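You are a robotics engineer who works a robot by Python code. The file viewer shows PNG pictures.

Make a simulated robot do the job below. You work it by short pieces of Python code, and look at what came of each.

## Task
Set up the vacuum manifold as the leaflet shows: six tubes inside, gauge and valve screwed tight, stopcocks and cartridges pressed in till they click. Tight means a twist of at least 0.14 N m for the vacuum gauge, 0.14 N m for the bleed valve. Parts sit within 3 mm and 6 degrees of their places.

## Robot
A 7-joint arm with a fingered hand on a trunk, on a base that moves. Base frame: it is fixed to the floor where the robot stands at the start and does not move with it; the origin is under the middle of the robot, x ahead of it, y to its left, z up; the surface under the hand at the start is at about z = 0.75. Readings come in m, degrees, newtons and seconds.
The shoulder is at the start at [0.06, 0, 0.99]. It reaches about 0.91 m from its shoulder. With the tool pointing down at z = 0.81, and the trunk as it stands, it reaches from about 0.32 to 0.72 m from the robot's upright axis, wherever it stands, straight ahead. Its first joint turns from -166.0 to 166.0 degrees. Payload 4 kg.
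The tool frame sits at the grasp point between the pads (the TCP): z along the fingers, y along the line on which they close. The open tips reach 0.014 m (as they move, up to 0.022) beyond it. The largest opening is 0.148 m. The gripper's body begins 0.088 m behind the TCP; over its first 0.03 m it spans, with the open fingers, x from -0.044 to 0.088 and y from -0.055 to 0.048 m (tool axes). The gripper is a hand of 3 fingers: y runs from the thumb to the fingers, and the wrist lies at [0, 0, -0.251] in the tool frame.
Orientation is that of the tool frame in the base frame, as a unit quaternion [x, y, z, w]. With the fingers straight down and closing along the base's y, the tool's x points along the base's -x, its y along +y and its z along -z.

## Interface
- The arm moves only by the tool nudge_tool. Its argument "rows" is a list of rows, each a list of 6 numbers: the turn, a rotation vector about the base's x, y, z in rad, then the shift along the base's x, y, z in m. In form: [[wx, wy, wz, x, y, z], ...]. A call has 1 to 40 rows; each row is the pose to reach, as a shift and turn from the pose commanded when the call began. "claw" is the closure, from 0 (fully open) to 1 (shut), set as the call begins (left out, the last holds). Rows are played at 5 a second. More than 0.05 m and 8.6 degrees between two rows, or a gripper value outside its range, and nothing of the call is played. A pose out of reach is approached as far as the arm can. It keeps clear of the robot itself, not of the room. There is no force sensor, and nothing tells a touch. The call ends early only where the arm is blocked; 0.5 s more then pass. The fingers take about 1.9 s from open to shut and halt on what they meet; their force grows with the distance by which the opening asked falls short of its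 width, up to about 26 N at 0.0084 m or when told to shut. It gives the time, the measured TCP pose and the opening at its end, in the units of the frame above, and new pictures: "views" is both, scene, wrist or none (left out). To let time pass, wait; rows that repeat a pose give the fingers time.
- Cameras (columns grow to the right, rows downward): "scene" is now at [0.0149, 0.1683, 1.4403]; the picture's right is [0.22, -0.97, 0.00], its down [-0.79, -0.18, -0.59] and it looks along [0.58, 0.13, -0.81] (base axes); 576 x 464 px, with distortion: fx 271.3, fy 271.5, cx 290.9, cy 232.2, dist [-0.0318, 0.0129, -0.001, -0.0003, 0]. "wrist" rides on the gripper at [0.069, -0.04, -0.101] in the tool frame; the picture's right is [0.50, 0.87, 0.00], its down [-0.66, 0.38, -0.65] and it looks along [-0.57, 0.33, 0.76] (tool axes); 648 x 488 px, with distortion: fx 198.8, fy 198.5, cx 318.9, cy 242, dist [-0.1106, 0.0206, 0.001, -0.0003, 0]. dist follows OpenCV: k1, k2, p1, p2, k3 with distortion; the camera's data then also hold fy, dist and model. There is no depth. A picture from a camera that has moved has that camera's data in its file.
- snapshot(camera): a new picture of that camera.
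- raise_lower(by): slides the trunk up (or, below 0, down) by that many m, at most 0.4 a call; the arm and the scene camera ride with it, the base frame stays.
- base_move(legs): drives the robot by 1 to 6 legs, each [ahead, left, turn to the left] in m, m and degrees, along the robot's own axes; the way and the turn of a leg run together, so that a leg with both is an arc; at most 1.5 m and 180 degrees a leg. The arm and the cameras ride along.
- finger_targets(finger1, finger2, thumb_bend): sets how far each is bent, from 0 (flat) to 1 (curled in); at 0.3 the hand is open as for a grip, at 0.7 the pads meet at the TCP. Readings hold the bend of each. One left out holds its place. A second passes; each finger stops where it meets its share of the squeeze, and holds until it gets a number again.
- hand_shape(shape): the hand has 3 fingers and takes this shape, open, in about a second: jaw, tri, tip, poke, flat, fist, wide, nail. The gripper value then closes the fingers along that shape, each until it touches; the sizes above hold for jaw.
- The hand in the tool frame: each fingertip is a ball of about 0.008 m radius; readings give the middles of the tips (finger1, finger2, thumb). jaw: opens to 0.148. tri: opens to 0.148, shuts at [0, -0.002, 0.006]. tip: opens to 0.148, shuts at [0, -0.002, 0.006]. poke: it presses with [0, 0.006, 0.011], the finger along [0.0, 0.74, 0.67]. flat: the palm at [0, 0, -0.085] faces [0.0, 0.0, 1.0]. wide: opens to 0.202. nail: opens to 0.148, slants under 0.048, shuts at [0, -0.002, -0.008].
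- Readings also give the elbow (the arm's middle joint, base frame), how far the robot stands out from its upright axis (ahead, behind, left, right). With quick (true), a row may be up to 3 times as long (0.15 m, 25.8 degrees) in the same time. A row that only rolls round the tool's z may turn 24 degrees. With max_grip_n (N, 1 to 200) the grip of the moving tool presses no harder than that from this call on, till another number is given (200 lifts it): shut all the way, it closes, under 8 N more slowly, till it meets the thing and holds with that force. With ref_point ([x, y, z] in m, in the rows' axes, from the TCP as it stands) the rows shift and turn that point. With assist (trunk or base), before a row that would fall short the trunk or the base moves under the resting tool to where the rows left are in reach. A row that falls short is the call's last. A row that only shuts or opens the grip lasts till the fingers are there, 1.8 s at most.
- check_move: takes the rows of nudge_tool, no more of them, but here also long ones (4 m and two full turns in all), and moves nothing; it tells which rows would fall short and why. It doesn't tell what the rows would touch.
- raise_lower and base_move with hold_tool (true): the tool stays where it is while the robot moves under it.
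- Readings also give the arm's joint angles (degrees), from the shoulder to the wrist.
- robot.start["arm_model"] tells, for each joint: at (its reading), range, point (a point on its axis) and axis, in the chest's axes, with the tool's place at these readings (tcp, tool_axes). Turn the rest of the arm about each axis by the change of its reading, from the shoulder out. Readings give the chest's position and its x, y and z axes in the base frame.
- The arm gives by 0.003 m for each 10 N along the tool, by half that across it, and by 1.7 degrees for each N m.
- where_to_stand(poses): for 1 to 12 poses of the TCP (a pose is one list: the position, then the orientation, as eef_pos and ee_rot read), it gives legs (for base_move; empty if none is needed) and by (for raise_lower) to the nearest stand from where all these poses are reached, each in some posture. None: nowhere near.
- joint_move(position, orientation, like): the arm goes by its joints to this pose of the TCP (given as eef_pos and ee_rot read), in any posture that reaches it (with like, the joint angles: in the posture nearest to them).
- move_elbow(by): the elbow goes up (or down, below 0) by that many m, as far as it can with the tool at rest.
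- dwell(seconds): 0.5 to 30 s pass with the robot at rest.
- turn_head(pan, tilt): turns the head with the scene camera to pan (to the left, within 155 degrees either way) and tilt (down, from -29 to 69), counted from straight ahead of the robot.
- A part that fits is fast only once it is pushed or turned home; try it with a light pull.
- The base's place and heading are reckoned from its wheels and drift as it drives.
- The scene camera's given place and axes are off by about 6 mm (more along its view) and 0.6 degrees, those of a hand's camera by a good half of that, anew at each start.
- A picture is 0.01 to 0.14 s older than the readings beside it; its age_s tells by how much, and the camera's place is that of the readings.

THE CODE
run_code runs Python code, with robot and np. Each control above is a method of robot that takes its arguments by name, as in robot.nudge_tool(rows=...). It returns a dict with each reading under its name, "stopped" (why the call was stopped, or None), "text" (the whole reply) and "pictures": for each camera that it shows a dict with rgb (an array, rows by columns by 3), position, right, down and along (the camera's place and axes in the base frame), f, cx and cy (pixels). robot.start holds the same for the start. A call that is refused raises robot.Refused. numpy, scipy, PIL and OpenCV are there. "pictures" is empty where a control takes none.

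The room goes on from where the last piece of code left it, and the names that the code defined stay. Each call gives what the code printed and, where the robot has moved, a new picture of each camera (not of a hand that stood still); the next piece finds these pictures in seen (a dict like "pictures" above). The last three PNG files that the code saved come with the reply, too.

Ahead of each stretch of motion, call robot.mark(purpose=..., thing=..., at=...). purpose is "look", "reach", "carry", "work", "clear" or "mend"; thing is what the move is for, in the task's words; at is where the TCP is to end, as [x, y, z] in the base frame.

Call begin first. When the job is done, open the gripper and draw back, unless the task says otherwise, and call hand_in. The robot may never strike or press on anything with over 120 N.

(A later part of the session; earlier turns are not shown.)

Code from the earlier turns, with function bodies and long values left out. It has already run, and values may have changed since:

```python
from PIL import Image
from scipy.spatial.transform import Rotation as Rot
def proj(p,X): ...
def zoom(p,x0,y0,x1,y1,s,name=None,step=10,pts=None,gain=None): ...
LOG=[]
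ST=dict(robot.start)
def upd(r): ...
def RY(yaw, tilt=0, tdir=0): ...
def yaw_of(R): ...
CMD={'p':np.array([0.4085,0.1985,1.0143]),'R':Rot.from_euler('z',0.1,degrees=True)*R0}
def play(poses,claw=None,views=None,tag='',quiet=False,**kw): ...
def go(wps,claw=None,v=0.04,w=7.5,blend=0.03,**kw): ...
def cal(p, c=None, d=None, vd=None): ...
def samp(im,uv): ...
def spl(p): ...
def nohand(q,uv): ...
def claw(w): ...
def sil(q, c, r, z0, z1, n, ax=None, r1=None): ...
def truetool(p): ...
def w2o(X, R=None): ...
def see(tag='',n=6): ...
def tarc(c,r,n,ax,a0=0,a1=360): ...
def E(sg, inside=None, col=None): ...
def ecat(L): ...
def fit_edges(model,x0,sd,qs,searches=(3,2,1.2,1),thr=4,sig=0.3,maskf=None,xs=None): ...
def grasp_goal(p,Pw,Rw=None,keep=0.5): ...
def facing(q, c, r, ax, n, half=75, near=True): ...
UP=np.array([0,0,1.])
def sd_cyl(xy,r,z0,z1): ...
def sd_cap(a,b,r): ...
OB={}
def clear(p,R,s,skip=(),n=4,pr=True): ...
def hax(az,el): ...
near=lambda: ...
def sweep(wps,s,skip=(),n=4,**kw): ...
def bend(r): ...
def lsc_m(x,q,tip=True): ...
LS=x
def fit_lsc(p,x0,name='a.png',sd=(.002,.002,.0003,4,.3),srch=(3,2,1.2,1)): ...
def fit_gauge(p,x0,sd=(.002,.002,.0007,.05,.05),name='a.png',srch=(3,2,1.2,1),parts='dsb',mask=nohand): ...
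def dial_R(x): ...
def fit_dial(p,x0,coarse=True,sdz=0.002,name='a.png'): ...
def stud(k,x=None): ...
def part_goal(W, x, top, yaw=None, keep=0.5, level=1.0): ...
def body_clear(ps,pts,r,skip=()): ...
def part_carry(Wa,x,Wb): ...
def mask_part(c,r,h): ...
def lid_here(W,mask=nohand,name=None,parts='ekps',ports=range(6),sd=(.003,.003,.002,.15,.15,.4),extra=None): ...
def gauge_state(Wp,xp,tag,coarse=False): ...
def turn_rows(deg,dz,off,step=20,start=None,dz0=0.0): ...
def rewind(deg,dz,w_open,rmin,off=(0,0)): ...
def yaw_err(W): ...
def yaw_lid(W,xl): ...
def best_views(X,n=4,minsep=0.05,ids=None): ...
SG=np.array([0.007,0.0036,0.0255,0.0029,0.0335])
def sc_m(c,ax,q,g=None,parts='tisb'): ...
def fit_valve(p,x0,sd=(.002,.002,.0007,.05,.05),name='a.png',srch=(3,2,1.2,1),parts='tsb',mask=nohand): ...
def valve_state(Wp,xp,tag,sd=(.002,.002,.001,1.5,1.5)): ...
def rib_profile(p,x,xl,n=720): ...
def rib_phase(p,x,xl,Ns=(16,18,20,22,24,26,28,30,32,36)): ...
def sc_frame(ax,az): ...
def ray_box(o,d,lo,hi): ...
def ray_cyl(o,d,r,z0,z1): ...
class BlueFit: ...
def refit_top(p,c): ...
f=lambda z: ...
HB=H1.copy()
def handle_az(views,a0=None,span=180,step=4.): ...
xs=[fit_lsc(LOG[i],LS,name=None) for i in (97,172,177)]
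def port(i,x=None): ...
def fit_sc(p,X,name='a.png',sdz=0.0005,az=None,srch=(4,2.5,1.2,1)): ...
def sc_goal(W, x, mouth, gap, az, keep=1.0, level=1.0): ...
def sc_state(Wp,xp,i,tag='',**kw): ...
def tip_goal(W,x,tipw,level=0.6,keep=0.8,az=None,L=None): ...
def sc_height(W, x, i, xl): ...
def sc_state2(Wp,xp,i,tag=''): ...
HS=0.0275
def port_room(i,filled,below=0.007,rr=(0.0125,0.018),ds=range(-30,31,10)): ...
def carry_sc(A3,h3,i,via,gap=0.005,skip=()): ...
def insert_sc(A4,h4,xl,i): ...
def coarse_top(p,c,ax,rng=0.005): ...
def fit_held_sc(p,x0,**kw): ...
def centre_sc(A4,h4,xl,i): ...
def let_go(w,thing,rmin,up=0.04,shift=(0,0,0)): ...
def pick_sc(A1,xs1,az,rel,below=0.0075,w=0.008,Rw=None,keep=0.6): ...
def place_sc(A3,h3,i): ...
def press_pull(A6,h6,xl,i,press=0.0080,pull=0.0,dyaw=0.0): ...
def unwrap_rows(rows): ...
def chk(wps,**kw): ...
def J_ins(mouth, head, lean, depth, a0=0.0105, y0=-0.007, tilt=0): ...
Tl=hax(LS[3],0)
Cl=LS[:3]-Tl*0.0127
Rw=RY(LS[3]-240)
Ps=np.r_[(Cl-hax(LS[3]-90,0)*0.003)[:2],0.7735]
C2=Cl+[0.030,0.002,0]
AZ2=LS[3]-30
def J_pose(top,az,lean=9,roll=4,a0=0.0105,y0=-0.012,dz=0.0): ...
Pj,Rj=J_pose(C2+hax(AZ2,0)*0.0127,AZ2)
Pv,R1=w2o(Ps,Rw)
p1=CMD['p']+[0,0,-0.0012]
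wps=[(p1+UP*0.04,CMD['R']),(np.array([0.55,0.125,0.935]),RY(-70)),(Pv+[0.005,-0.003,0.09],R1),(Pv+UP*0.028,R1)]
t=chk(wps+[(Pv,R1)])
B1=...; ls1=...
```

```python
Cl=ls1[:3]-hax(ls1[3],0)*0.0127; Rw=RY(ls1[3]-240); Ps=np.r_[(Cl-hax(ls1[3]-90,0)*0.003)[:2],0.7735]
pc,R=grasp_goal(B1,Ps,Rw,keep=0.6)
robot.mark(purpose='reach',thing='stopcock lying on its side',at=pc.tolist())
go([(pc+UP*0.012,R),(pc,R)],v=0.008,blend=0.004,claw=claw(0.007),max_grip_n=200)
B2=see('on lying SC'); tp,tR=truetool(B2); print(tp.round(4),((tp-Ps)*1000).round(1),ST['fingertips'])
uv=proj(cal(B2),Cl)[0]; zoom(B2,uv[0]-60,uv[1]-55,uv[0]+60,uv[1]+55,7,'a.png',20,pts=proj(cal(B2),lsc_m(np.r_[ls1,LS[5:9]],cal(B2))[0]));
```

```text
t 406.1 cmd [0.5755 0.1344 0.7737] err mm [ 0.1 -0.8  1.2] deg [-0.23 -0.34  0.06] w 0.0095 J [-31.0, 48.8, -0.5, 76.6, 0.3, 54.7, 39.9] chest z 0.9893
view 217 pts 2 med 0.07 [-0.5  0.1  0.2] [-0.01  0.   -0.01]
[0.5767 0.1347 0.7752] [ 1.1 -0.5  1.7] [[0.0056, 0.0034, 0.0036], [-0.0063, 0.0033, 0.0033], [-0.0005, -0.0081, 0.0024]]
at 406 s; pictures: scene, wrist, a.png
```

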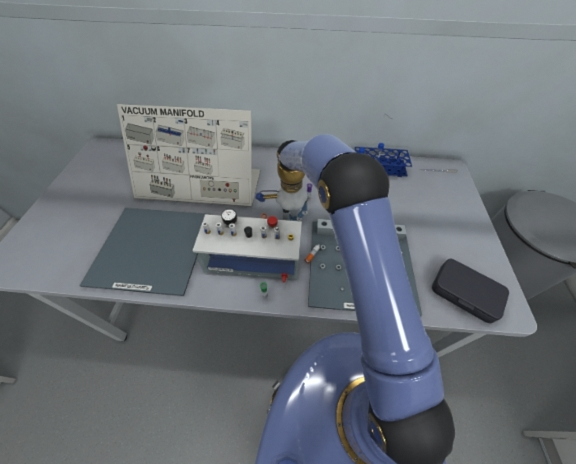

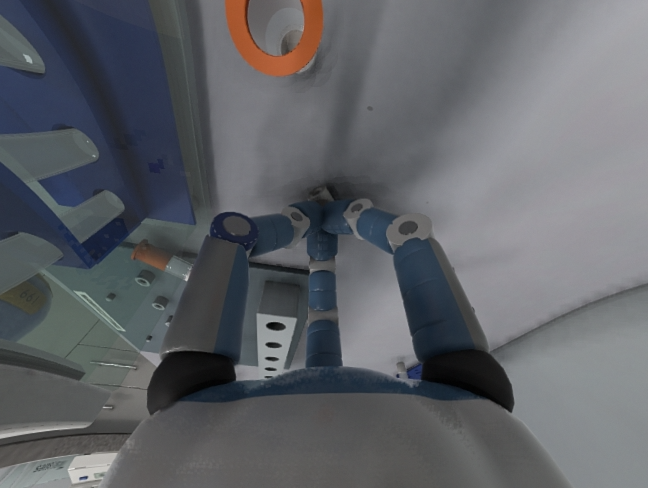

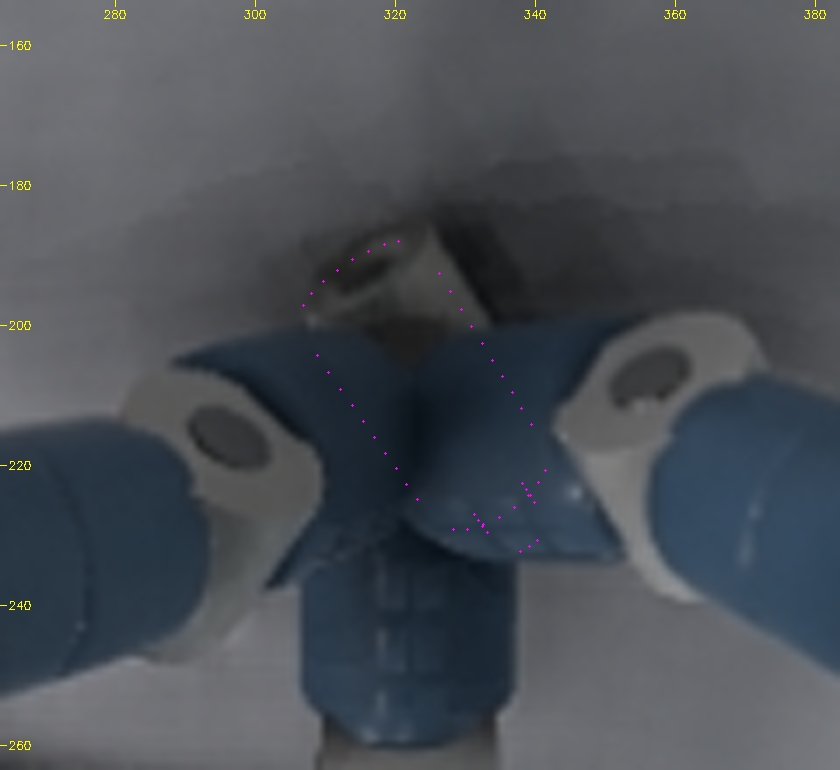

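```python
p0=CMD['p'].copy(); Rd=Rot.from_euler('z',-25,degrees=True)*CMD['R']; pe=p0+[0.022,0.002,0]
robot.mark(purpose='work',thing='stopcock lying on its side',at=pe.tolist())
go([(pe,Rd)],v=0.005,w=5)
C2=Cl+[0.022,0.002,0]; AZ2=ls1[3]-25
Pj,Rj=J_pose(C2+hax(AZ2,0)*0.0127,AZ2); Pv,R1=w2o(Pj,Rj)
wps=[(pe+UP*0.018,Rd),(Pv+UP*0.032,R1)]
sweep(wps,0.012,skip=('lyingSC',))
robot.mark(purpose='reach',thing='stopcock lying on its side',at=Pv.tolist())
go(wps,blend=0.008)
B3=see('after slide'); ls2=fit_lsc(B3,np.r_[C2+hax(AZ2,0)*0.0127,AZ2,-0.5],sd=(.004,.004,.0003,10,.3),srch=(5,3,2,1.2,1)); print(ST['fingertips'])
```

```text
t 407.8 cmd [0.5975 0.1364 0.7737] err mm [-1.   1.1  4.7] deg [0.11 0.01 0.51] w 0.0072 J [-32.9, 52.1, -5.7, 69.7, 5.8, 58.7, 60.3] chest z 0.9893
[(14.2, 'table', 'f1tip', 0.0), (31.9, 'o1', 'thmid', 0.0), (38.3, 'lid', 'cam', 0.97), (41.0, 'block', 'f2mid', 0.0)]
t 410.5 cmd [0.6085 0.1459 0.7977] err mm [-1.  -1.6 -2.5] deg [ 0.02 -0.41  0.6 ] w 0.0062 J [-32.6, 57.7, 2.1, 56.0, -11.0, 71.6, 11.4] chest z 0.989
view 218 pts 3 med 0.35 [-0.5 -0.5  0. ] [-0. -0. -0.]
SC [  0.5945   0.1512   0.7589 114.4683  -0.4996] [(6, 0.22)]
[[0.0101, 0.0058, 0.0058], [-0.0097, 0.0051, 0.0062], [-0.0004, -0.0118, 0.0061]]
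at 411 s; pictures: scene, wrist, a.png
```

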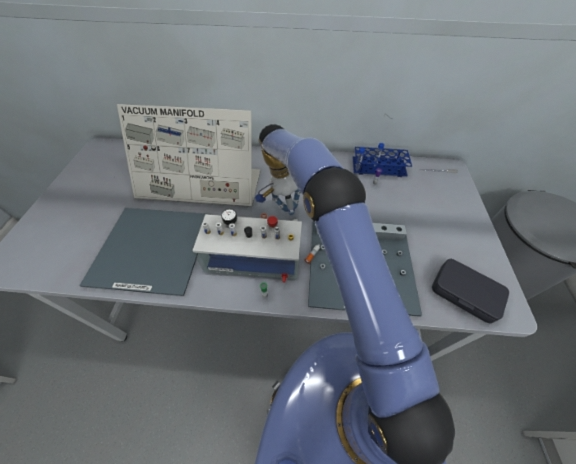

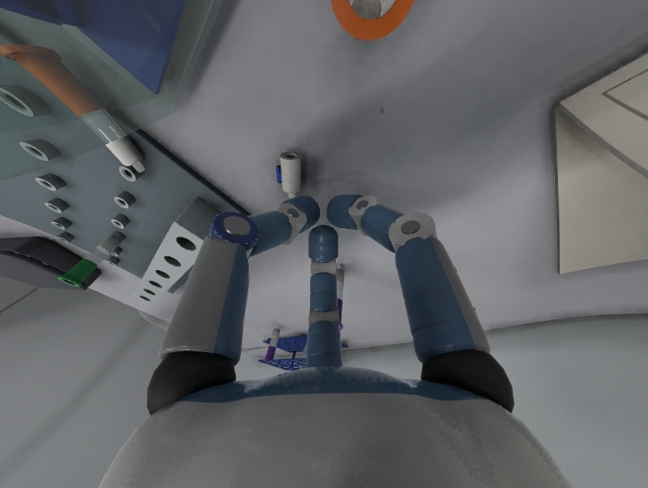

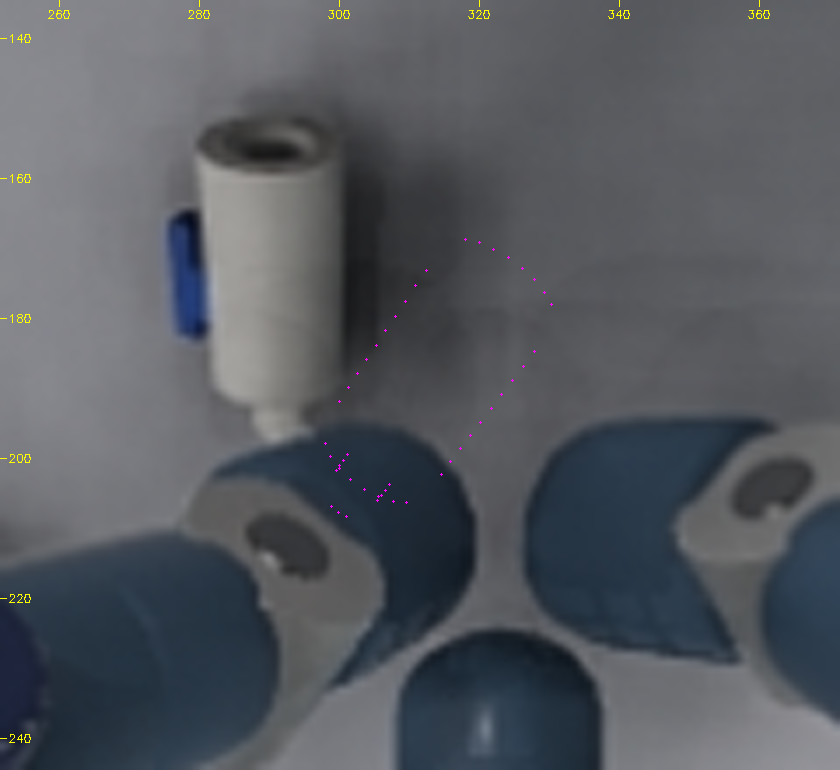

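```python
ls2=fit_lsc(B3,np.r_[ls1[:3],ls1[3],-0.5],sd=(.004,.004,.0003,10,.3),srch=(5,3,2,1.2,1))
for d in (0,-20,-25,-30,-35):
    az=ls2[3]+d; Pm=ls2[:3]-hax(ls2[3],0)*0.0105
    Pj,Rj=J_pose(Pm+hax(az,0)*0.0105,az,y0=-0.0165); print(d,clear(Pj,Rj,[0.0085,0.0085,0.037],skip=('lyingSC','table'),pr=False)[:4])
```

```text
SC [ 5.678000e-01  1.426000e-01  7.590000e-01  1.428917e+02 -5.208000e-01] [(28, 0.13)]
0 [(-18.2, 'chamber', 'cam'), (-16.7, 'lid', 'cam'), (-3.6, 'valve', 'cam'), (9.8, 'o1', 'f1prox')]
-20 [(3.6, 'chamber', 'cam'), (5.4, 'lid', 'cam'), (25.0, 'valve', 'cam'), (25.6, 'o1', 'cam')]
-25 [(10.2, 'chamber', 'cam'), (12.1, 'lid', 'cam'), (23.4, 'o1', 'cam'), (32.8, 'valve', 'cam')]
-30 [(17.3, 'chamber', 'cam'), (19.1, 'lid', 'cam'), (22.4, 'o1', 'cam'), (40.7, 'valve', 'cam')]
-35 [(22.2, 'o1', 'cam'), (24.3, 'chamber', 'thmid'), (26.4, 'lid', 'cam'), (48.5, 'valve', 'cam')]
at 411 s; pictures: a.png
```

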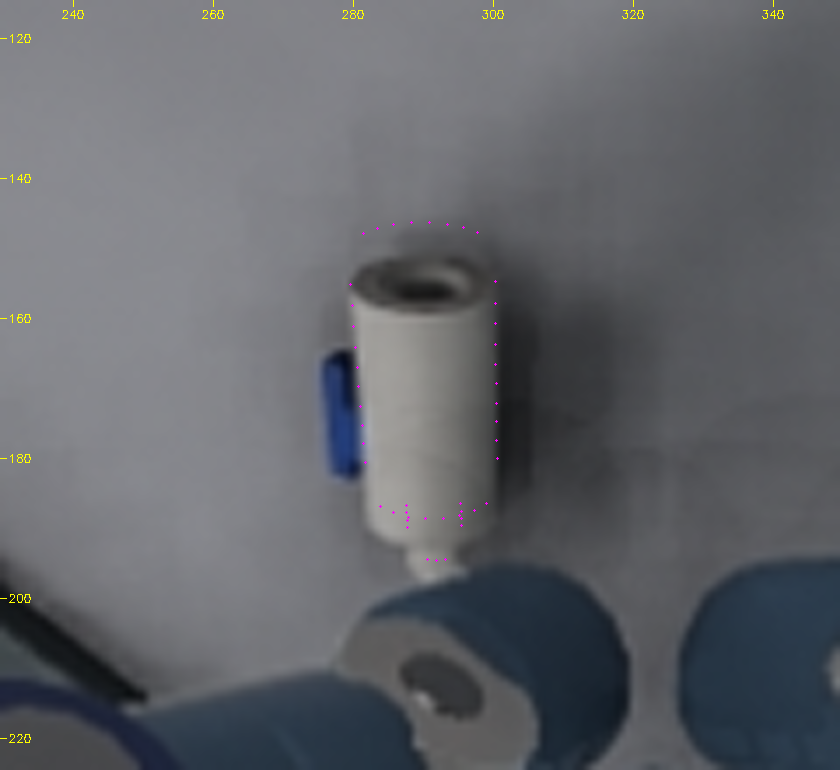

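```python
def any_m(c,F,q,tip=True):
    ax=F[:,2]; rb,Lb,rt,L=0.00695,0.0255,0.0029,0.0335; c=np.array(c); seen=(q['position']-c)@ax>0.005
    Ls=[E(k) for k in sil(q,c,rb,-Lb+0.002,-0.002,10,ax)]+[E(facing(q,c,rb,ax,10,65,True)),E(facing(q,c-ax*Lb,rb,ax,10,65,True))]
    if seen: Ls+=[E(facing(q,c,rb,ax,10,65,False))]
    if tip: Ls+=[E(k) for k in sil(q,c,rt,-L+0.002,-Lb-0.004,3,ax)]
    return ecat(Ls)[:2]
def lyF(az,el,roll):
    ax=hax(az,el); h0=np.cross(UP,ax); h0/=np.linalg.norm(h0); u=np.cross(ax,h0); h=h0*np.cos(np.radians(roll))+u*np.sin(np.radians(roll)); return np.array([h,np.cross(ax,h),ax]).T
def show_any(p,c,F,name,extra=None,s=7,hw=60):
    q=cal(p); bar=np.array([c+F@[u,v,-w_] for u in HB[:2] for v in(-HB[2],HB[2]) for w_ in HB[3:5]]); pts=np.r_[any_m(c,F,q)[0],bar,[c-F[:,2]*0.0335,c]]
    if extra is not None: pts=np.r_[pts,extra]
    uv=proj(q,c-F[:,2]*0.015)[0]; zoom(p,uv[0]-hw,uv[1]-hw*0.9,uv[0]+hw,uv[1]+hw*0.9,s,name,20,pts=proj(q,pts))
def fit_lying(p,x0,name='a.png',rng=0.006,daz=10,mask=nohand,sdz=0.0003,sdel=0.3):
    q=cal(p); x0=np.array(x0[:5],float); bf=BlueFit(p,x0[:3],hax(x0[3],x0[4]),ss=2,usemask=False); best=None; sp=spl(p)
    for da in np.arange(-daz,daz+.1,4.):
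        F=lyF(x0[3]+da,x0[4],-24)
        for u in np.arange(-rng,rng+1e-6,0.001):
            for v in np.arange(-rng,rng+1e-6,0.001):
                c=x0[:3]-hax(x0[3],0)*0.0127+F[:,2]*(0.0127+u)+np.cross(UP,F[:,2])*v
                X,X2=any_m(c,F,q,False); uv=proj(q,X); t=proj(q,X2)-uv; t/=np.linalg.norm(t,axis=1,keepdims=True); n=np.c_[t[:,1],-t[:,0]]
                s=np.sqrt(np.minimum(np.abs((samp(sp,uv+n)-samp(sp,uv-n)).mean(1)),60)).mean()
                if best is None or s>best[0]: best=(s,np.r_[c,x0[3]+da,x0[4]])
    x,s,st=fit_edges(lambda x,q:any_m(x[:3],lyF(x[3],x[4],0),q),best[1],[.001,.001,sdz,3,sdel],[q],searches=(1.8,1.2,1),thr=4,maskf=mask)
    bf=BlueFit(p,x[:3],hax(x[3],x[4]),usemask=False); A=np.arange(-80,41,2.); roll=A[np.argmin([bf.cost(x[:3],lyF(x[3],x[4],a)) for a in A])]
    tp,tR=truetool(p); print('lying',x[:3].round(4),x[3:].round(1),'roll',roll,st,'top in tool',(tR.inv().apply(x[:3]-tp)*1000).round(1),'axis in tool',tR.inv().apply(hax(x[3],x[4])).round(3),'err',((w2o(tp)-p['cmd'][0])*1000).round(1))
    if name: show_any(p,x[:3],lyF(x[3],x[4],roll),name)
    return np.r_[x,roll]
ls2=fit_lying(B3,ls2)
```

```text
lying [0.5705 0.1408 0.7591] [141.9  -0.7] roll -20.0 [(55, 0.12)] top in tool [ 18. -35.  36.] axis in tool [ 0.896 -0.431 -0.107] err [ 0.1 -1.2 -2.5]
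at 411 s; pictures: a.png
```

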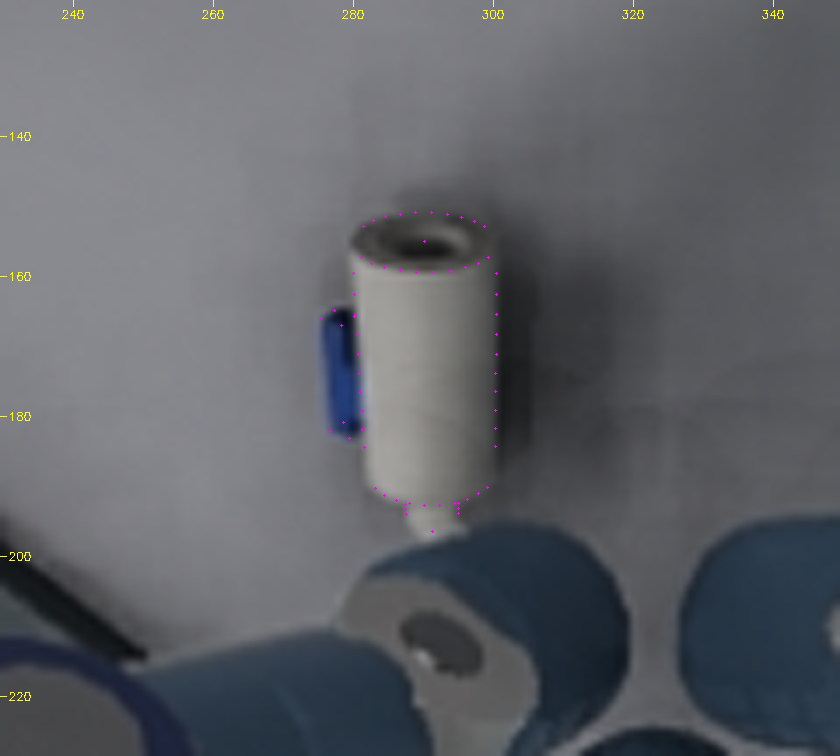

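```python
def J_at(f2xy,az,z_low,lean=9,roll=4):
    P,R=J_pose(np.zeros(3),az,lean,roll); P=np.r_[f2xy,0]-R.apply([-0.007,0.004,0.0058]); P[2]=0
    P[2]=z_low-min((P+R.apply([0.007*k,0.004,0.0058]))[2] for k in(1,-1)); return P,R
az0=ls2[3]; Q=ls2[:3]-hax(az0,0)*0.003
def f2pt(phi,lat,a=0.021): return (Q-hax(az0+phi,0)*(a-0.003)+hax(az0+phi-90,0)*lat)[:2]
ZL=0.7514+0.009
seq=[J_at(f2pt(0,0.0185),az0-26,ZL)]+[J_at(f2pt(ph,0.0147),az0-26+12*ph/38,ZL) for ph in (0,-9.5,-19,-28.5,-38)]+[J_at(f2pt(-38,0.0127),az0-38,ZL)]
for P,R in seq: print(P.round(4),clear(P,R,[0.0085,0.0085,0.038],skip=('lyingSC','table'),pr=False)[:3])
P,R=seq[0]; print('ball gaps',[round(float(sd_cap(ls2[:3],ls2[:3]-hax(az0,0)*0.0255,0.007)(np.array([P+R.apply(b)]))[0])*1000-8,1) for b in([0.007,0.004,0.0058],[-0.007,0.004,0.0058],[0,-0.038,0.0058])])
robot.mark(purpose='reach',thing='stopcock lying on its side',at=w2o(P).tolist())
r=robot.finger_targets(finger1=0.695,finger2=0.695,thumb_bend=bend(0.038)); upd(r); print(r['fingertips'],r['bend'],r['width'])
```

```text
[0.5917 0.1478 0.7675] [(14.4, 'chamber', 'cam'), (16.1, 'lid', 'cam'), (24.5, 'o1', 'cam')]
[0.5894 0.1448 0.7675] [(11.7, 'chamber', 'cam'), (13.4, 'lid', 'cam'), (24.9, 'o1', 'cam')]
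[0.5894 0.1413 0.7675] [(15.2, 'chamber', 'cam'), (16.9, 'lid', 'cam'), (24.4, 'o1', 'cam')]
[0.5889 0.1379 0.7675] [(18.2, 'chamber', 'cam'), (20.0, 'lid', 'cam'), (24.1, 'o1', 'cam')]
[0.5877 0.1347 0.7675] [(18.5, 'chamber', 'thmid'), (22.6, 'lid', 'cam'), (24.0, 'o1', 'cam')]
[0.586  0.1317 0.7675] [(16.4, 'chamber', 'thmid'), (24.0, 'o1', 'cam'), (24.9, 'lid', 'cam')]
[0.5841 0.1312 0.7675] [(14.4, 'chamber', 'thmid'), (22.9, 'lid', 'cam'), (24.0, 'o1', 'cam')]
ball gaps [9.5, 3.8, 2.4]
[[0.0093, 0.0052, 0.0057], [-0.0079, 0.0051, 0.0059], [0.0, -0.0401, 0.0062]] [0.69, 0.69, 0.53] 0.0302
at 411 s; pictures: scene, wrist
```

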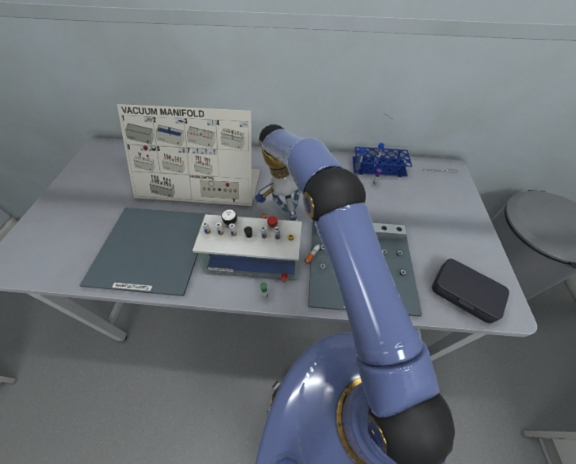

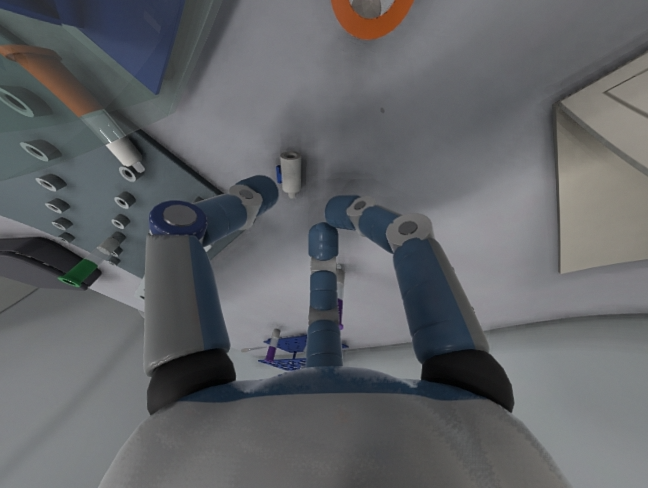

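```python
def cmd_for(W,P,R,keep=0.6):
    return grasp_goal(W,P,R,keep=keep)
pc,R=cmd_for(B3,*seq[0],keep=0.6)
go([(pc+UP*0.018,R),(pc,R)],v=0.009,blend=0.005)
B4=see('jaw down'); ls3=fit_lying(B4,ls2,rng=0.002,daz=4); tp,tR=truetool(B4); print(((tp-seq[0][0])*1000).round(1),[(tp+tR.apply(t)).round(4) for t in ST['fingertips']])
```

```text
t 412.8 cmd [0.5909 0.1468 0.769 ] err mm [ 1.7  0.5 -1.1] deg [ 0.22 -0.18  0.24] w 0.0304 J [-33.3, 57.4, 2.2, 61.5, -10.6, 66.8, 13.4] chest z 0.989
view 219 no points
lying [0.5701 0.141  0.7592] [143.1  -1. ] roll -18.0 [(45, 0.11)] top in tool [  4.9 -23.    9.9] axis in tool [ 0.884 -0.459 -0.086] err [ 1.2 -0.2 -0.9]
[1.2 0.5 0.6] [array([0.5935, 0.1578, 0.7607]), array([0.601 , 0.1425, 0.7631]), array([0.5568, 0.1299, 0.7648])]
at 413 s; pictures: scene, wrist, a.png
```

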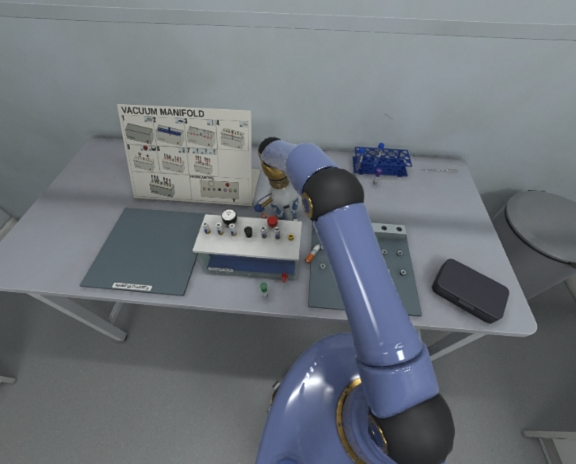

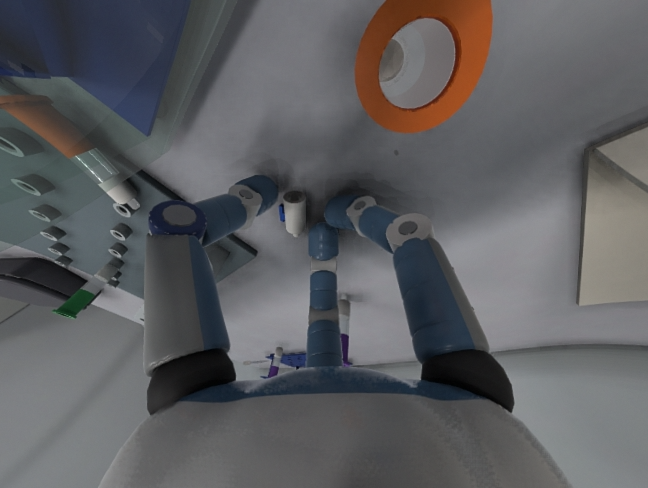

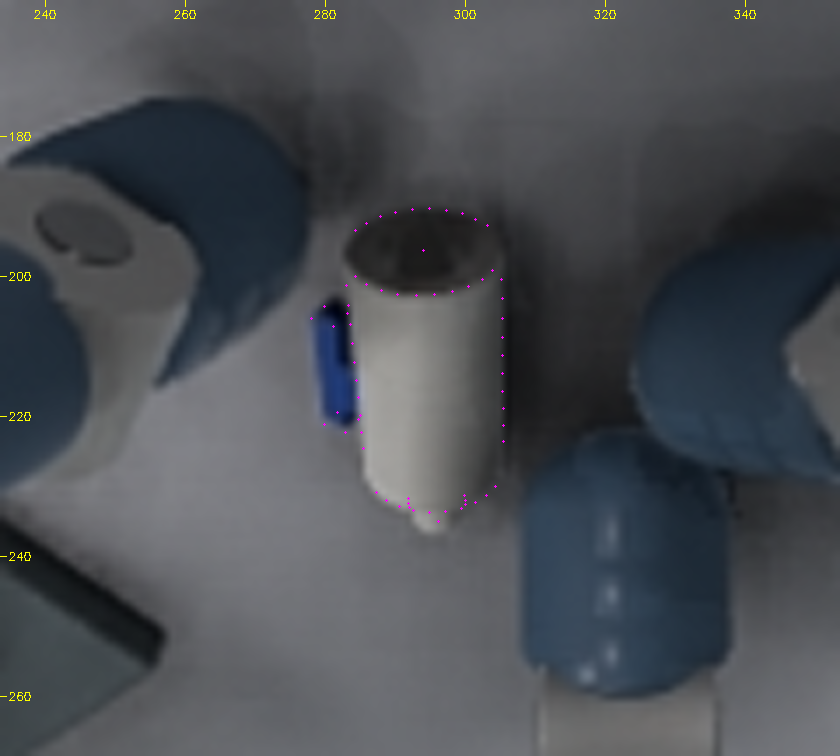

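```python
ps=[cmd_for(B4,P-UP*0.0007,R,keep=0.6) for P,R in seq[1:]]
ps[-1]=(ps[-1][0]-ps[-1][1].apply([0,0.001,0]),ps[-1][1])
robot.mark(purpose='work',thing='stopcock lying on its side',at=ps[-1][0].tolist())
play(ps)
B5=see('turned'); ls4=fit_lying(B5,np.r_[Q+hax(az0-36,0)*0.003,az0-36,-0.6],rng=0.005,daz=12); tp,tR=truetool(B5); print([(tp+tR.apply(t)).round(4) for t in ST['fingertips']],ST['fingertips'])
```

```text
t 414.4 cmd [0.5815 0.1295 0.7674] err mm [ 1.1 -0.1 -0.5] deg [ 0.11 -0.41  0.42] w 0.0301 J [-33.0, 55.3, 0.1, 66.1, -7.9, 65.4, 22.6] chest z 0.989
view 220 no points
lying [0.5691 0.1386 0.759 ] [111.3  -0.9] roll -18.0 [(34, 0.13)] top in tool [ 11.6 -11.5   6.8] axis in tool [ 0.983 -0.127 -0.13 ] err [ 0.9  0.3 -0.7]
[array([0.5858, 0.1406, 0.7593]), array([0.59  , 0.1241, 0.7618]), array([0.5443, 0.1207, 0.7633])] [[0.0093, 0.0052, 0.0057], [-0.0079, 0.0051, 0.0059], [0.0, -0.0401, 0.0062]]
at 414 s; pictures: scene, wrist, a.png
```

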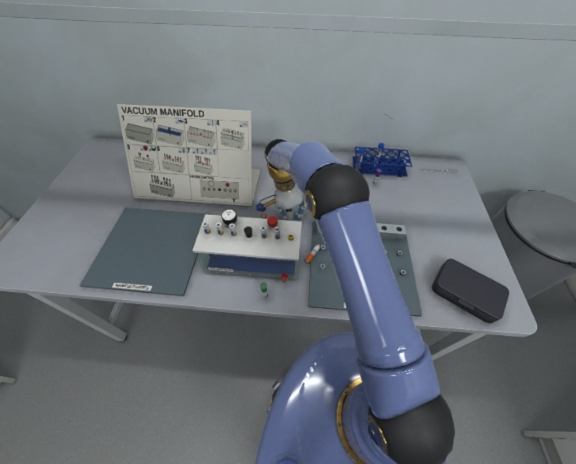

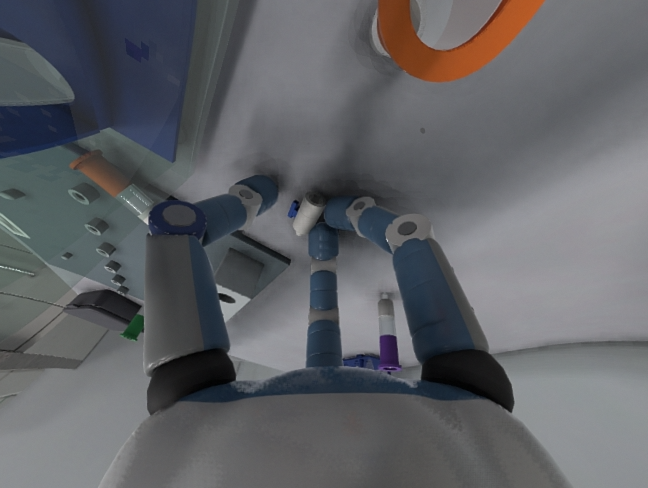

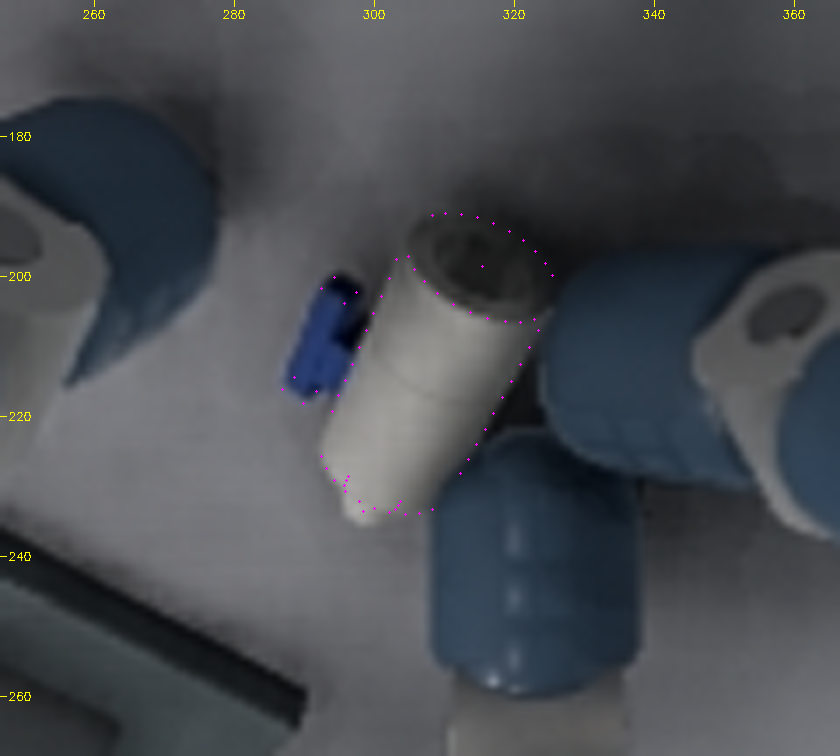

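```python
tp,tR=truetool(B5); f2w=tp+tR.apply([-0.0079,0.0051,0.0059]); Z=Rot.from_euler('z',6.5,degrees=True)
Pn=f2w+Z.apply(tp-f2w)+hax(111,0)*0.0007; Rn=Z*tR; print(clear(Pn,Rn,[0.0085,0.0085,0.04],skip=('lyingSC','table'),pr=False)[:2])
pc,R=cmd_for(B5,Pn,Rn,keep=0.9)
robot.mark(purpose='reach',thing='stopcock lying on its side',at=pc.tolist())
play([(pc,R)],max_grip_n=7)
r=robot.finger_targets(finger1=0.705,finger2=0.705,thumb_bend=bend(0.017)); upd(r); print(r['fingertips'],r['bend'],r['width'],r['t'])
B6=see('J closed'); ls5=fit_lying(B6,ls4,rng=0.004,daz=8,mask=None); tp,tR=truetool(B6); print([(tp+tR.apply(t)).round(4) for t in ST['fingertips']])
```

```text
[(9.8, 'chamber', 'cam'), (11.5, 'lid', 'cam')]
t 415.1 cmd [0.5806 0.1294 0.7673] err mm [0.3 0.6 0.1] deg [ 0.07 -0.46  0.25] w 0.032 J [-32.8, 54.4, 1.0, 67.9, -9.6, 63.9, 17.7] chest z 0.9889
[[0.0067, 0.0031, 0.0059], [-0.0079, 0.0051, 0.0059], [-0.0002, -0.0232, 0.0083]] [0.7, 0.69, 0.63] 0.0129 416.4
view 221 no points
lying [0.5677 0.1355 0.759 ] [116.9  -1.1] roll -80.0 [(51, 0.21)] top in tool [ 11.6 -11.    7.4] axis in tool [ 0.985 -0.116 -0.127] err [ 0.7 -1.2  0. ]
[array([0.5826, 0.1361, 0.7603]), array([0.5896, 0.1233, 0.7624]), array([0.5604, 0.1203, 0.7608])]
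at 416 s; pictures: scene, wrist, a.png
```

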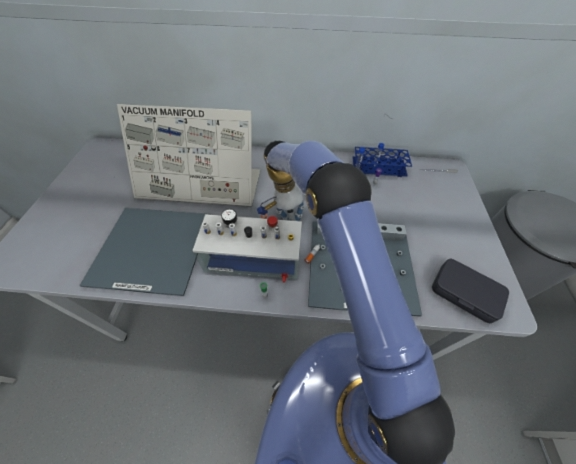

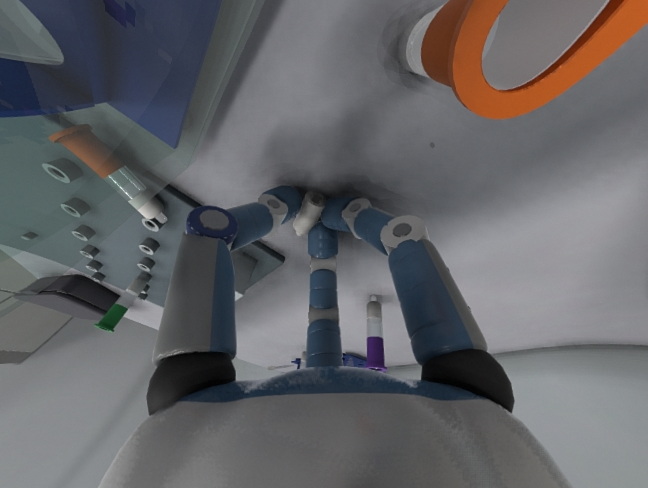

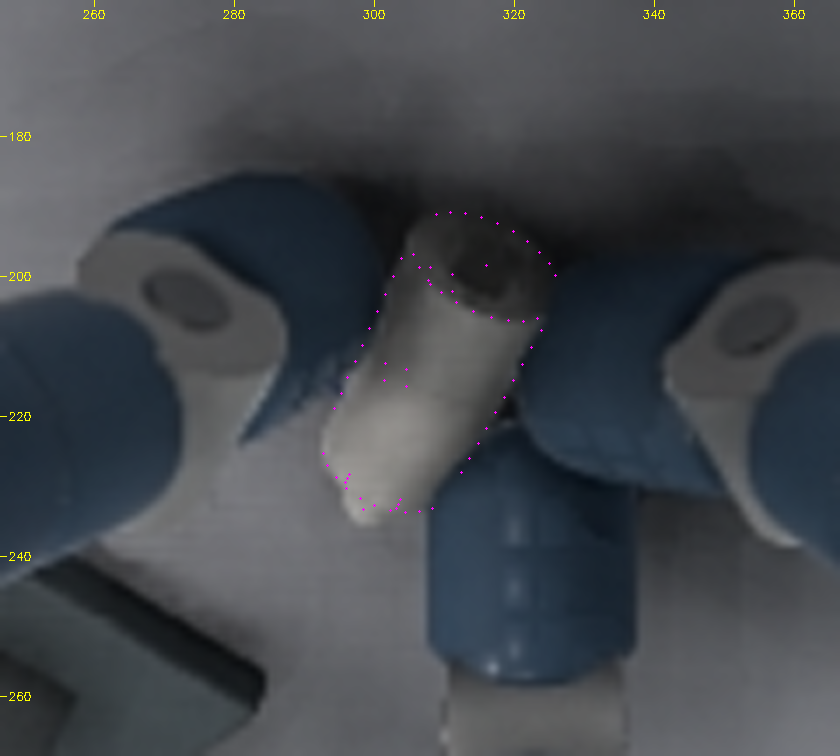

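```python
p0=CMD['p'].copy(); away=np.array([0.003,0,0])
robot.mark(purpose='carry',thing='stopcock',at=(p0+UP*0.012+away).tolist())
play([(p0+UP*0.004,CMD['R']),(p0+UP*0.012+away,CMD['R'])])
def fit_J(p,z0,name='a.png',srch=(2.5,1.5,1.2,1),sd=(.001,.001,.0008,.05,.05),extra=None):
    # z = top in the tool frame, and the axis' y/x and z/x slopes there
    q=cal(p); tp,tR=truetool(p)
    def cF(z):
        a=np.array([1,z[3],z[4]]); a/=np.linalg.norm(a); h=np.array([0,-np.cos(np.radians(ROLL[0])),-np.sin(np.radians(ROLL[0]))]); h-=a*(h@a); h/=np.linalg.norm(h)
        return tp+tR.apply(z[:3]),tR.as_matrix()@np.array([h,np.cross(a,h),a]).T
    z,s,st=fit_edges(lambda z,q:any_m(*cF(z),q),z0,sd,[q],searches=srch,thr=4); c,F=cF(z)
    print('J top in tool',(z[:3]*1000).round(1),'slopes',z[3:].round(3),st,'sd',(s*[1e3,1e3,1e3,1,1]).round(2),'world',c.round(4),F[:,2].round(3),ST['fingertips'])
    if name: show_any(p,c,F,name,extra)
    return z,c,F
ROLL=[-28.]
B7=see('J lifted'); zj,cj,Fj=fit_J(B7,np.r_[0.0116,-0.011,0.0074,-0.118,-0.129])
```

```text
t 417.2 cmd [0.5836 0.1294 0.7793] err mm [ 1.3  0.9 -1.8] deg [ 0.22 -0.45  0.09] w 0.0103 J [-32.6, 53.9, 1.1, 66.4, -9.5, 65.7, 17.2] chest z 0.9889
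view 222 no points
J top in tool [ 11.9 -10.6   7.3] slopes [-0.15  -0.104] [(34, 0.36)] sd [0.28 0.19 0.51 0.01 0.01] world [0.5715 0.137  0.7693] [-0.483  0.875 -0.04 ] [[0.0068, 0.006, 0.0068], [-0.0075, 0.0064, 0.0056], [0.0008, -0.0191, 0.0063]]
at 417 s; pictures: scene, wrist, a.png
```

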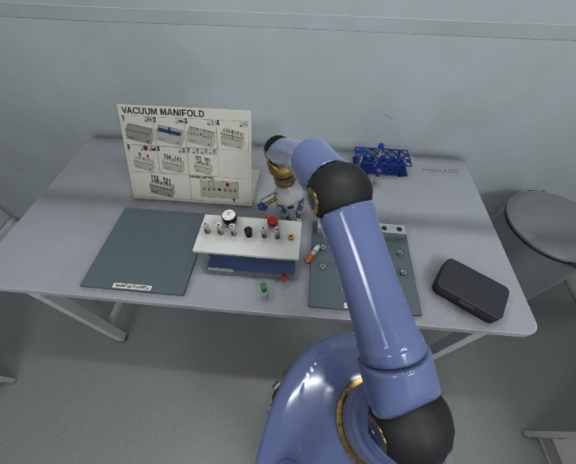

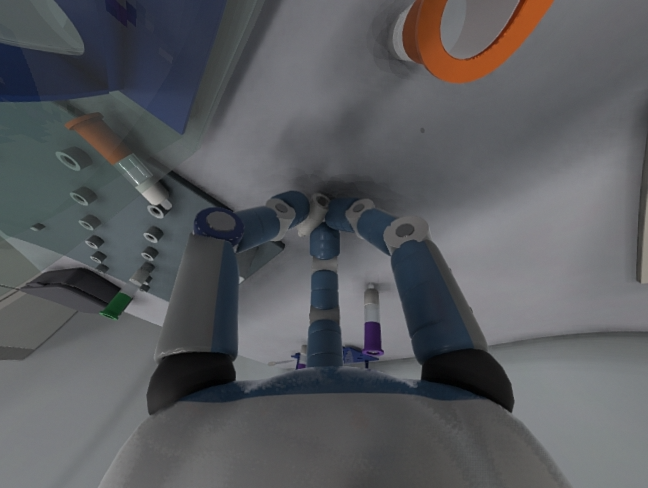

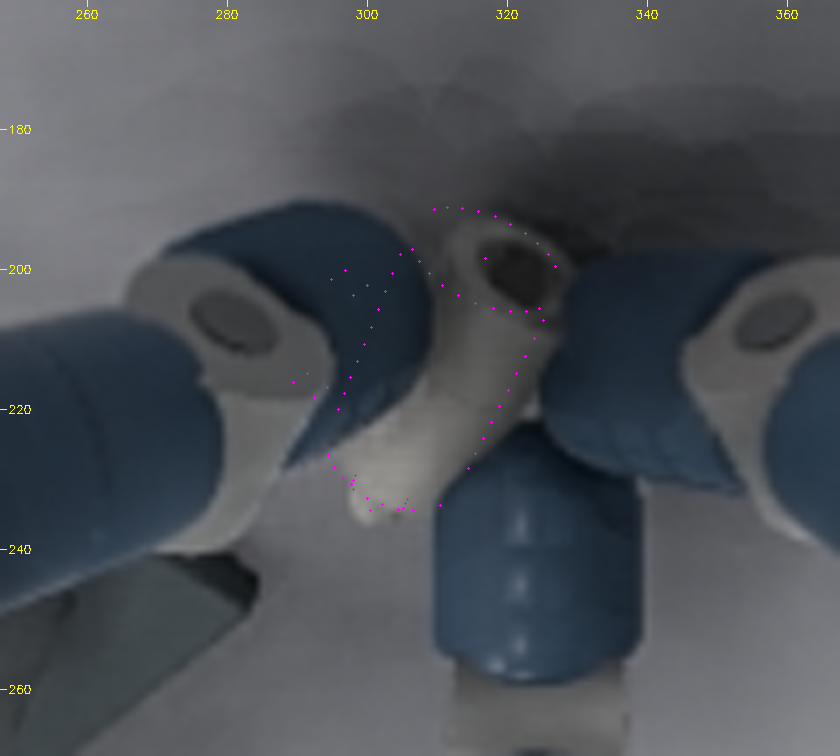

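```python
def coarse_J(p,z0,dy=0.004,dzs=(-0.002,0,0.002,0.004)):
    q=cal(p); tp,tR=truetool(p); sp=spl(p); out=[]
    for dzz in dzs:
        best=None
        for u in np.arange(-0.003,0.0031,0.001):
            for v in np.arange(-dy,dy+1e-6,0.001):
                for sy in np.arange(-0.12,0.121,0.04):
                    z=z0+np.r_[u,v,dzz,sy,0]; a=np.array([1,z[3],z[4]]); a/=np.linalg.norm(a); c=tp+tR.apply(z[:3]); ax=tR.apply(a)
                    X,X2=ecat([E(facing(q,c,0.00695,ax,8,65,True)),E(facing(q,c,0.00695,ax,8,65,False)),E(facing(q,c-ax*0.0255,0.00695,ax,10,75,True)),E(tarc(c-ax*0.0008,0.0034,10,ax))]+[E(k) for k in sil(q,c,0.00695,-0.024,-0.002,6,ax)])[:2]
                    uv=proj(q,X); t=proj(q,X2)-uv; t/=np.linalg.norm(t,axis=1,keepdims=True); n=np.c_[t[:,1],-t[:,0]]
                    s=np.sqrt(np.minimum(np.abs((samp(sp,uv+n)-samp(sp,uv-n))[:,0]),50)).mean()
                    if best is None or s>best[0]: best=(s,z)
        out.append(best); print(round(best[0],2),(best[1][:3]*1000).round(1),best[1][3:].round(2))
    return max(out,key=lambda b:b[0])[1]
zc=coarse_J(B7,np.r_[0.0116,-0.008,0.0074,-0.05,-0.129])
zj,cj,Fj=fit_J(B7,zc,srch=(1.5,1.2,1))
im=np.hstack([zoom(p,270,175,350,250,8,None,20,gain=True) for p in (B6,B7)]); Image.fromarray(im).save('b.png')
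```

```text
3.62 [13.6 -8.   5.4] [ 0.07 -0.13]
3.59 [11.6 -8.   7.4] [ 0.07 -0.13]
3.54 [11.6 -7.   9.4] [ 0.07 -0.13]
3.47 [10.6 -7.  11.4] [-0.05 -0.13]
J top in tool [13.3 -8.2  5.4] slopes [ 0.041 -0.177] [(34, 0.22)] sd [0.27 0.17 0.49 0.01 0.01] world [0.5733 0.1394 0.7708] [-0.306  0.952  0.019] [[0.0068, 0.006, 0.0068], [-0.0075, 0.0064, 0.0056], [0.0008, -0.0191, 0.0063]]
at 417 s; pictures: a.png, b.png
```

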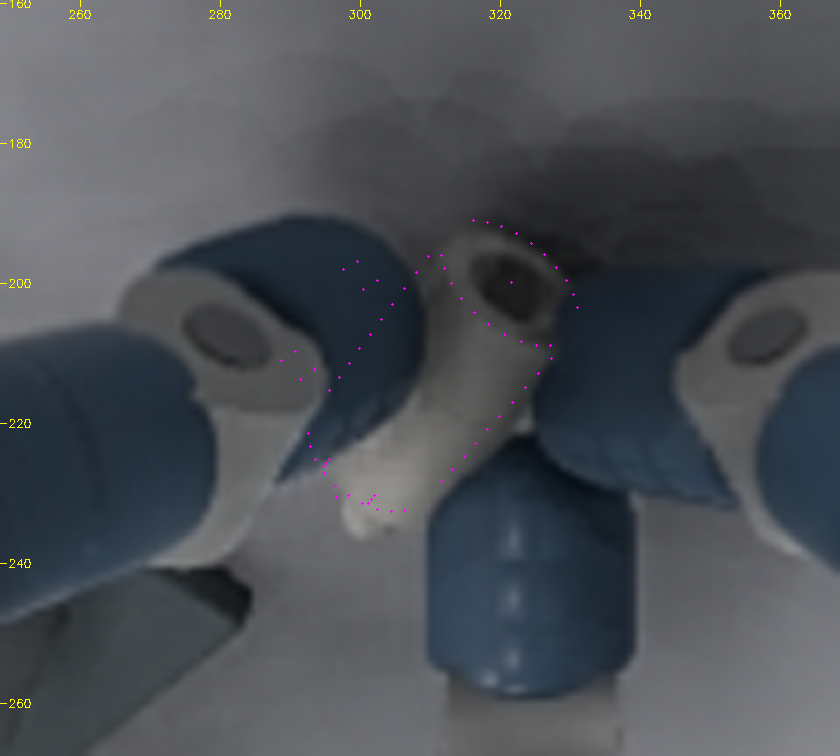

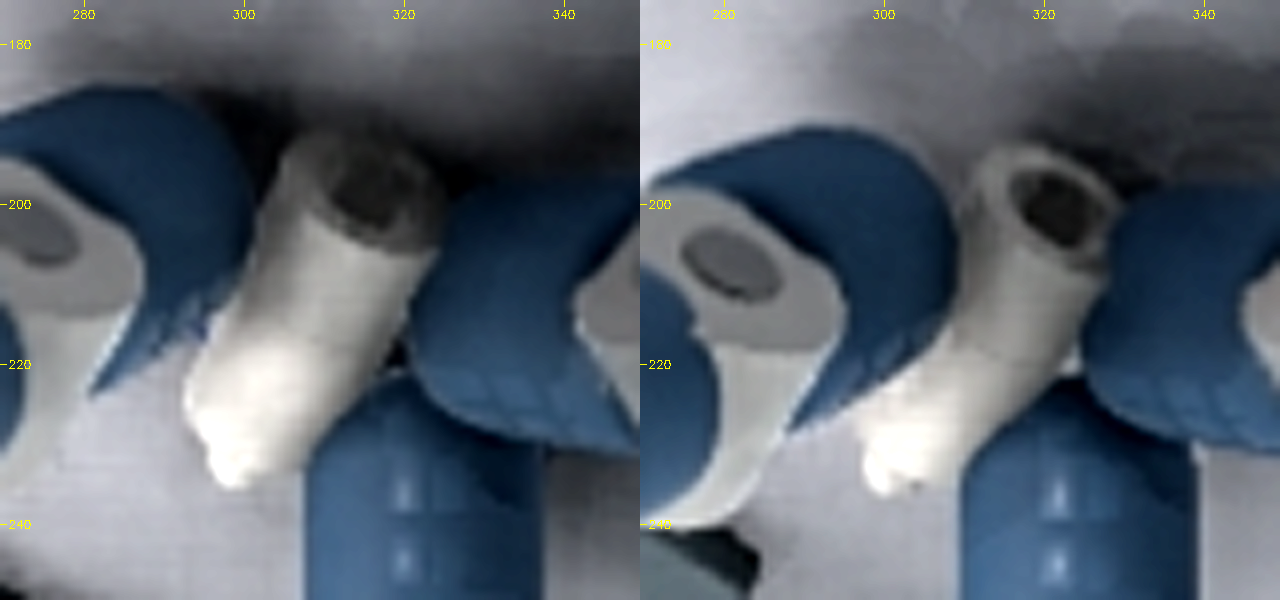

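```python
def J_goal(z,mouth,head,gap,tilt=0.0):
    # world tool pose that holds the part upright with its tip gap above the mouth; fingers heading as given; tilt raises the wrist further
    a=np.array([1,z[3],z[4]]); a/=np.linalg.norm(a); tip=z[:3]-a*SG[4]; h=hax(head,0)
    R=Rot.align_vectors([UP,h],[a,[0,0,1]],weights=[np.inf,1])[0]
    if tilt:
        Rt=Rot.from_rotvec(np.cross(UP,h)*np.radians(tilt)); R=Rt*R
    return np.array(mouth)+UP*gap-R.apply(tip),R
zj=np.r_[0.0118,-0.0077,0.0074,0.02,-0.129]
Pg,Rg=J_goal(zj,port(6),88,0.006); print(Pg,Rg.apply([0,0,1]).round(3),clear(*J_goal(zj,port(6),88,-0.003),[0.009,0.009,0.02],pr=False)[:3])
Pgc,Rgc=w2o(Pg,Rg); R0_=CMD['R']; p0=CMD['p'].copy()
sl=lambda f:Rot.from_rotvec((Rgc*R0_.inv()).as_rotvec()*f)*R0_
print(np.degrees((Rgc*R0_.inv()).magnitude()))
w1=[(p0+[0.012,-0.004,0.012],sl(0.15))]
w2=[(p0+[0.005,-0.02,0.09],sl(0.45)),(np.array([0.53,0.085,0.925]),sl(0.8)),(Pgc+[0.02,-0.012,0.028],sl(1.0)),(Pgc+UP*0.015,Rgc),(Pgc,Rgc,0.012)]
sweep(w1+w2,[0.009,0.009,0.02],skip=('lyingSC',),n=6); print(chk(w1+w2))
```

```text
[0.44746824 0.09557123 0.91159268] [ 0.035  0.991 -0.128] [(-0.7, 'lid', 'f2tip'), (4.3, 'port6', 'f2tip'), (9.2, 'chamber', 'f2tip')]
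94.25107608854286
[(7.6, 'lid', 'f2tip', 0.98), (11.3, 'port6', 'f2tip', 0.98), (14.5, 'table', 'f1tip', 0.0), (17.8, 'chamber', 'f2mid', 0.98), (22.7, 't5', 'thtip', 0.98), (31.5, 'valve', 'cam', 0.0)]
every row is in reach
fingertips at the last pose, as now bent (base frame): [[0.453, 0.101, 0.917], [0.453, 0.098, 0.902], [0.428, 0.1, 0.909]]
at 417 s; pictures: scene, wrist
```

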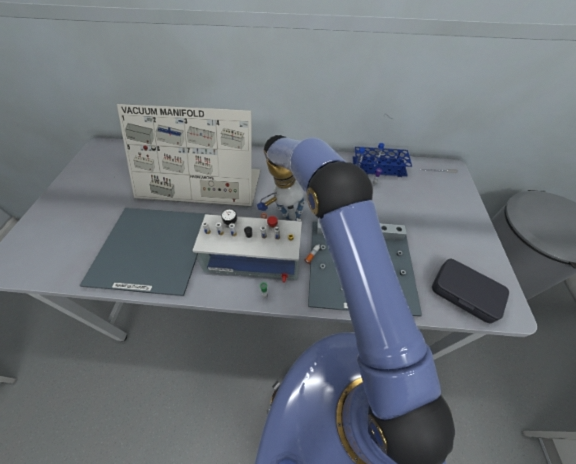

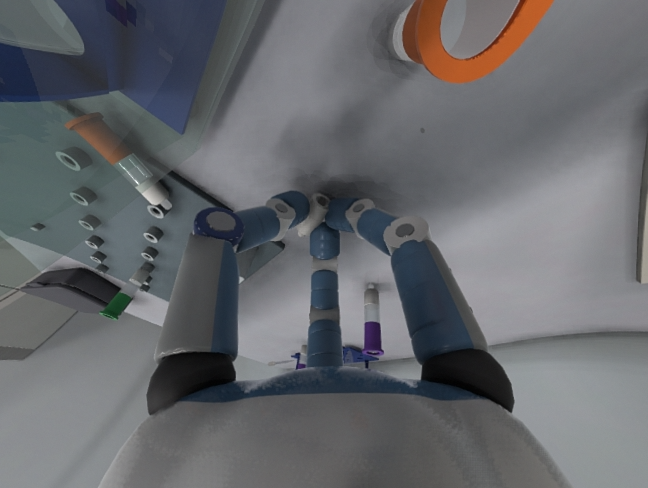

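```python
robot.mark(purpose='carry',thing='stopcock',at=Pgc.tolist())
go(w1,v=0.006,w=3)
B8=see('J low'); print(ST['fingertips'])
im=np.hstack([zoom(p,270,175,350,250,8,None,20,gain=True) for p in (B7,B8)]); Image.fromarray(im).save('b.png')
```

```text
t 419.0 cmd [0.5956 0.1254 0.7913] err mm [ 0.2 -2.7 -1.6] deg [ 0.11 -0.26  0.11] w 0.0101 J [-22.5, 49.9, 7.2, 72.0, -0.9, 58.4, 9.9] chest z 0.989
view 223 pts 5 med 0.49 [-0.3 -0.2 -0.2] [-0.   -0.01 -0.04]
[[0.0068, 0.006, 0.0068], [-0.0075, 0.0064, 0.0056], [0.0008, -0.0191, 0.0063]]
at 419 s; pictures: scene, wrist, b.png
```

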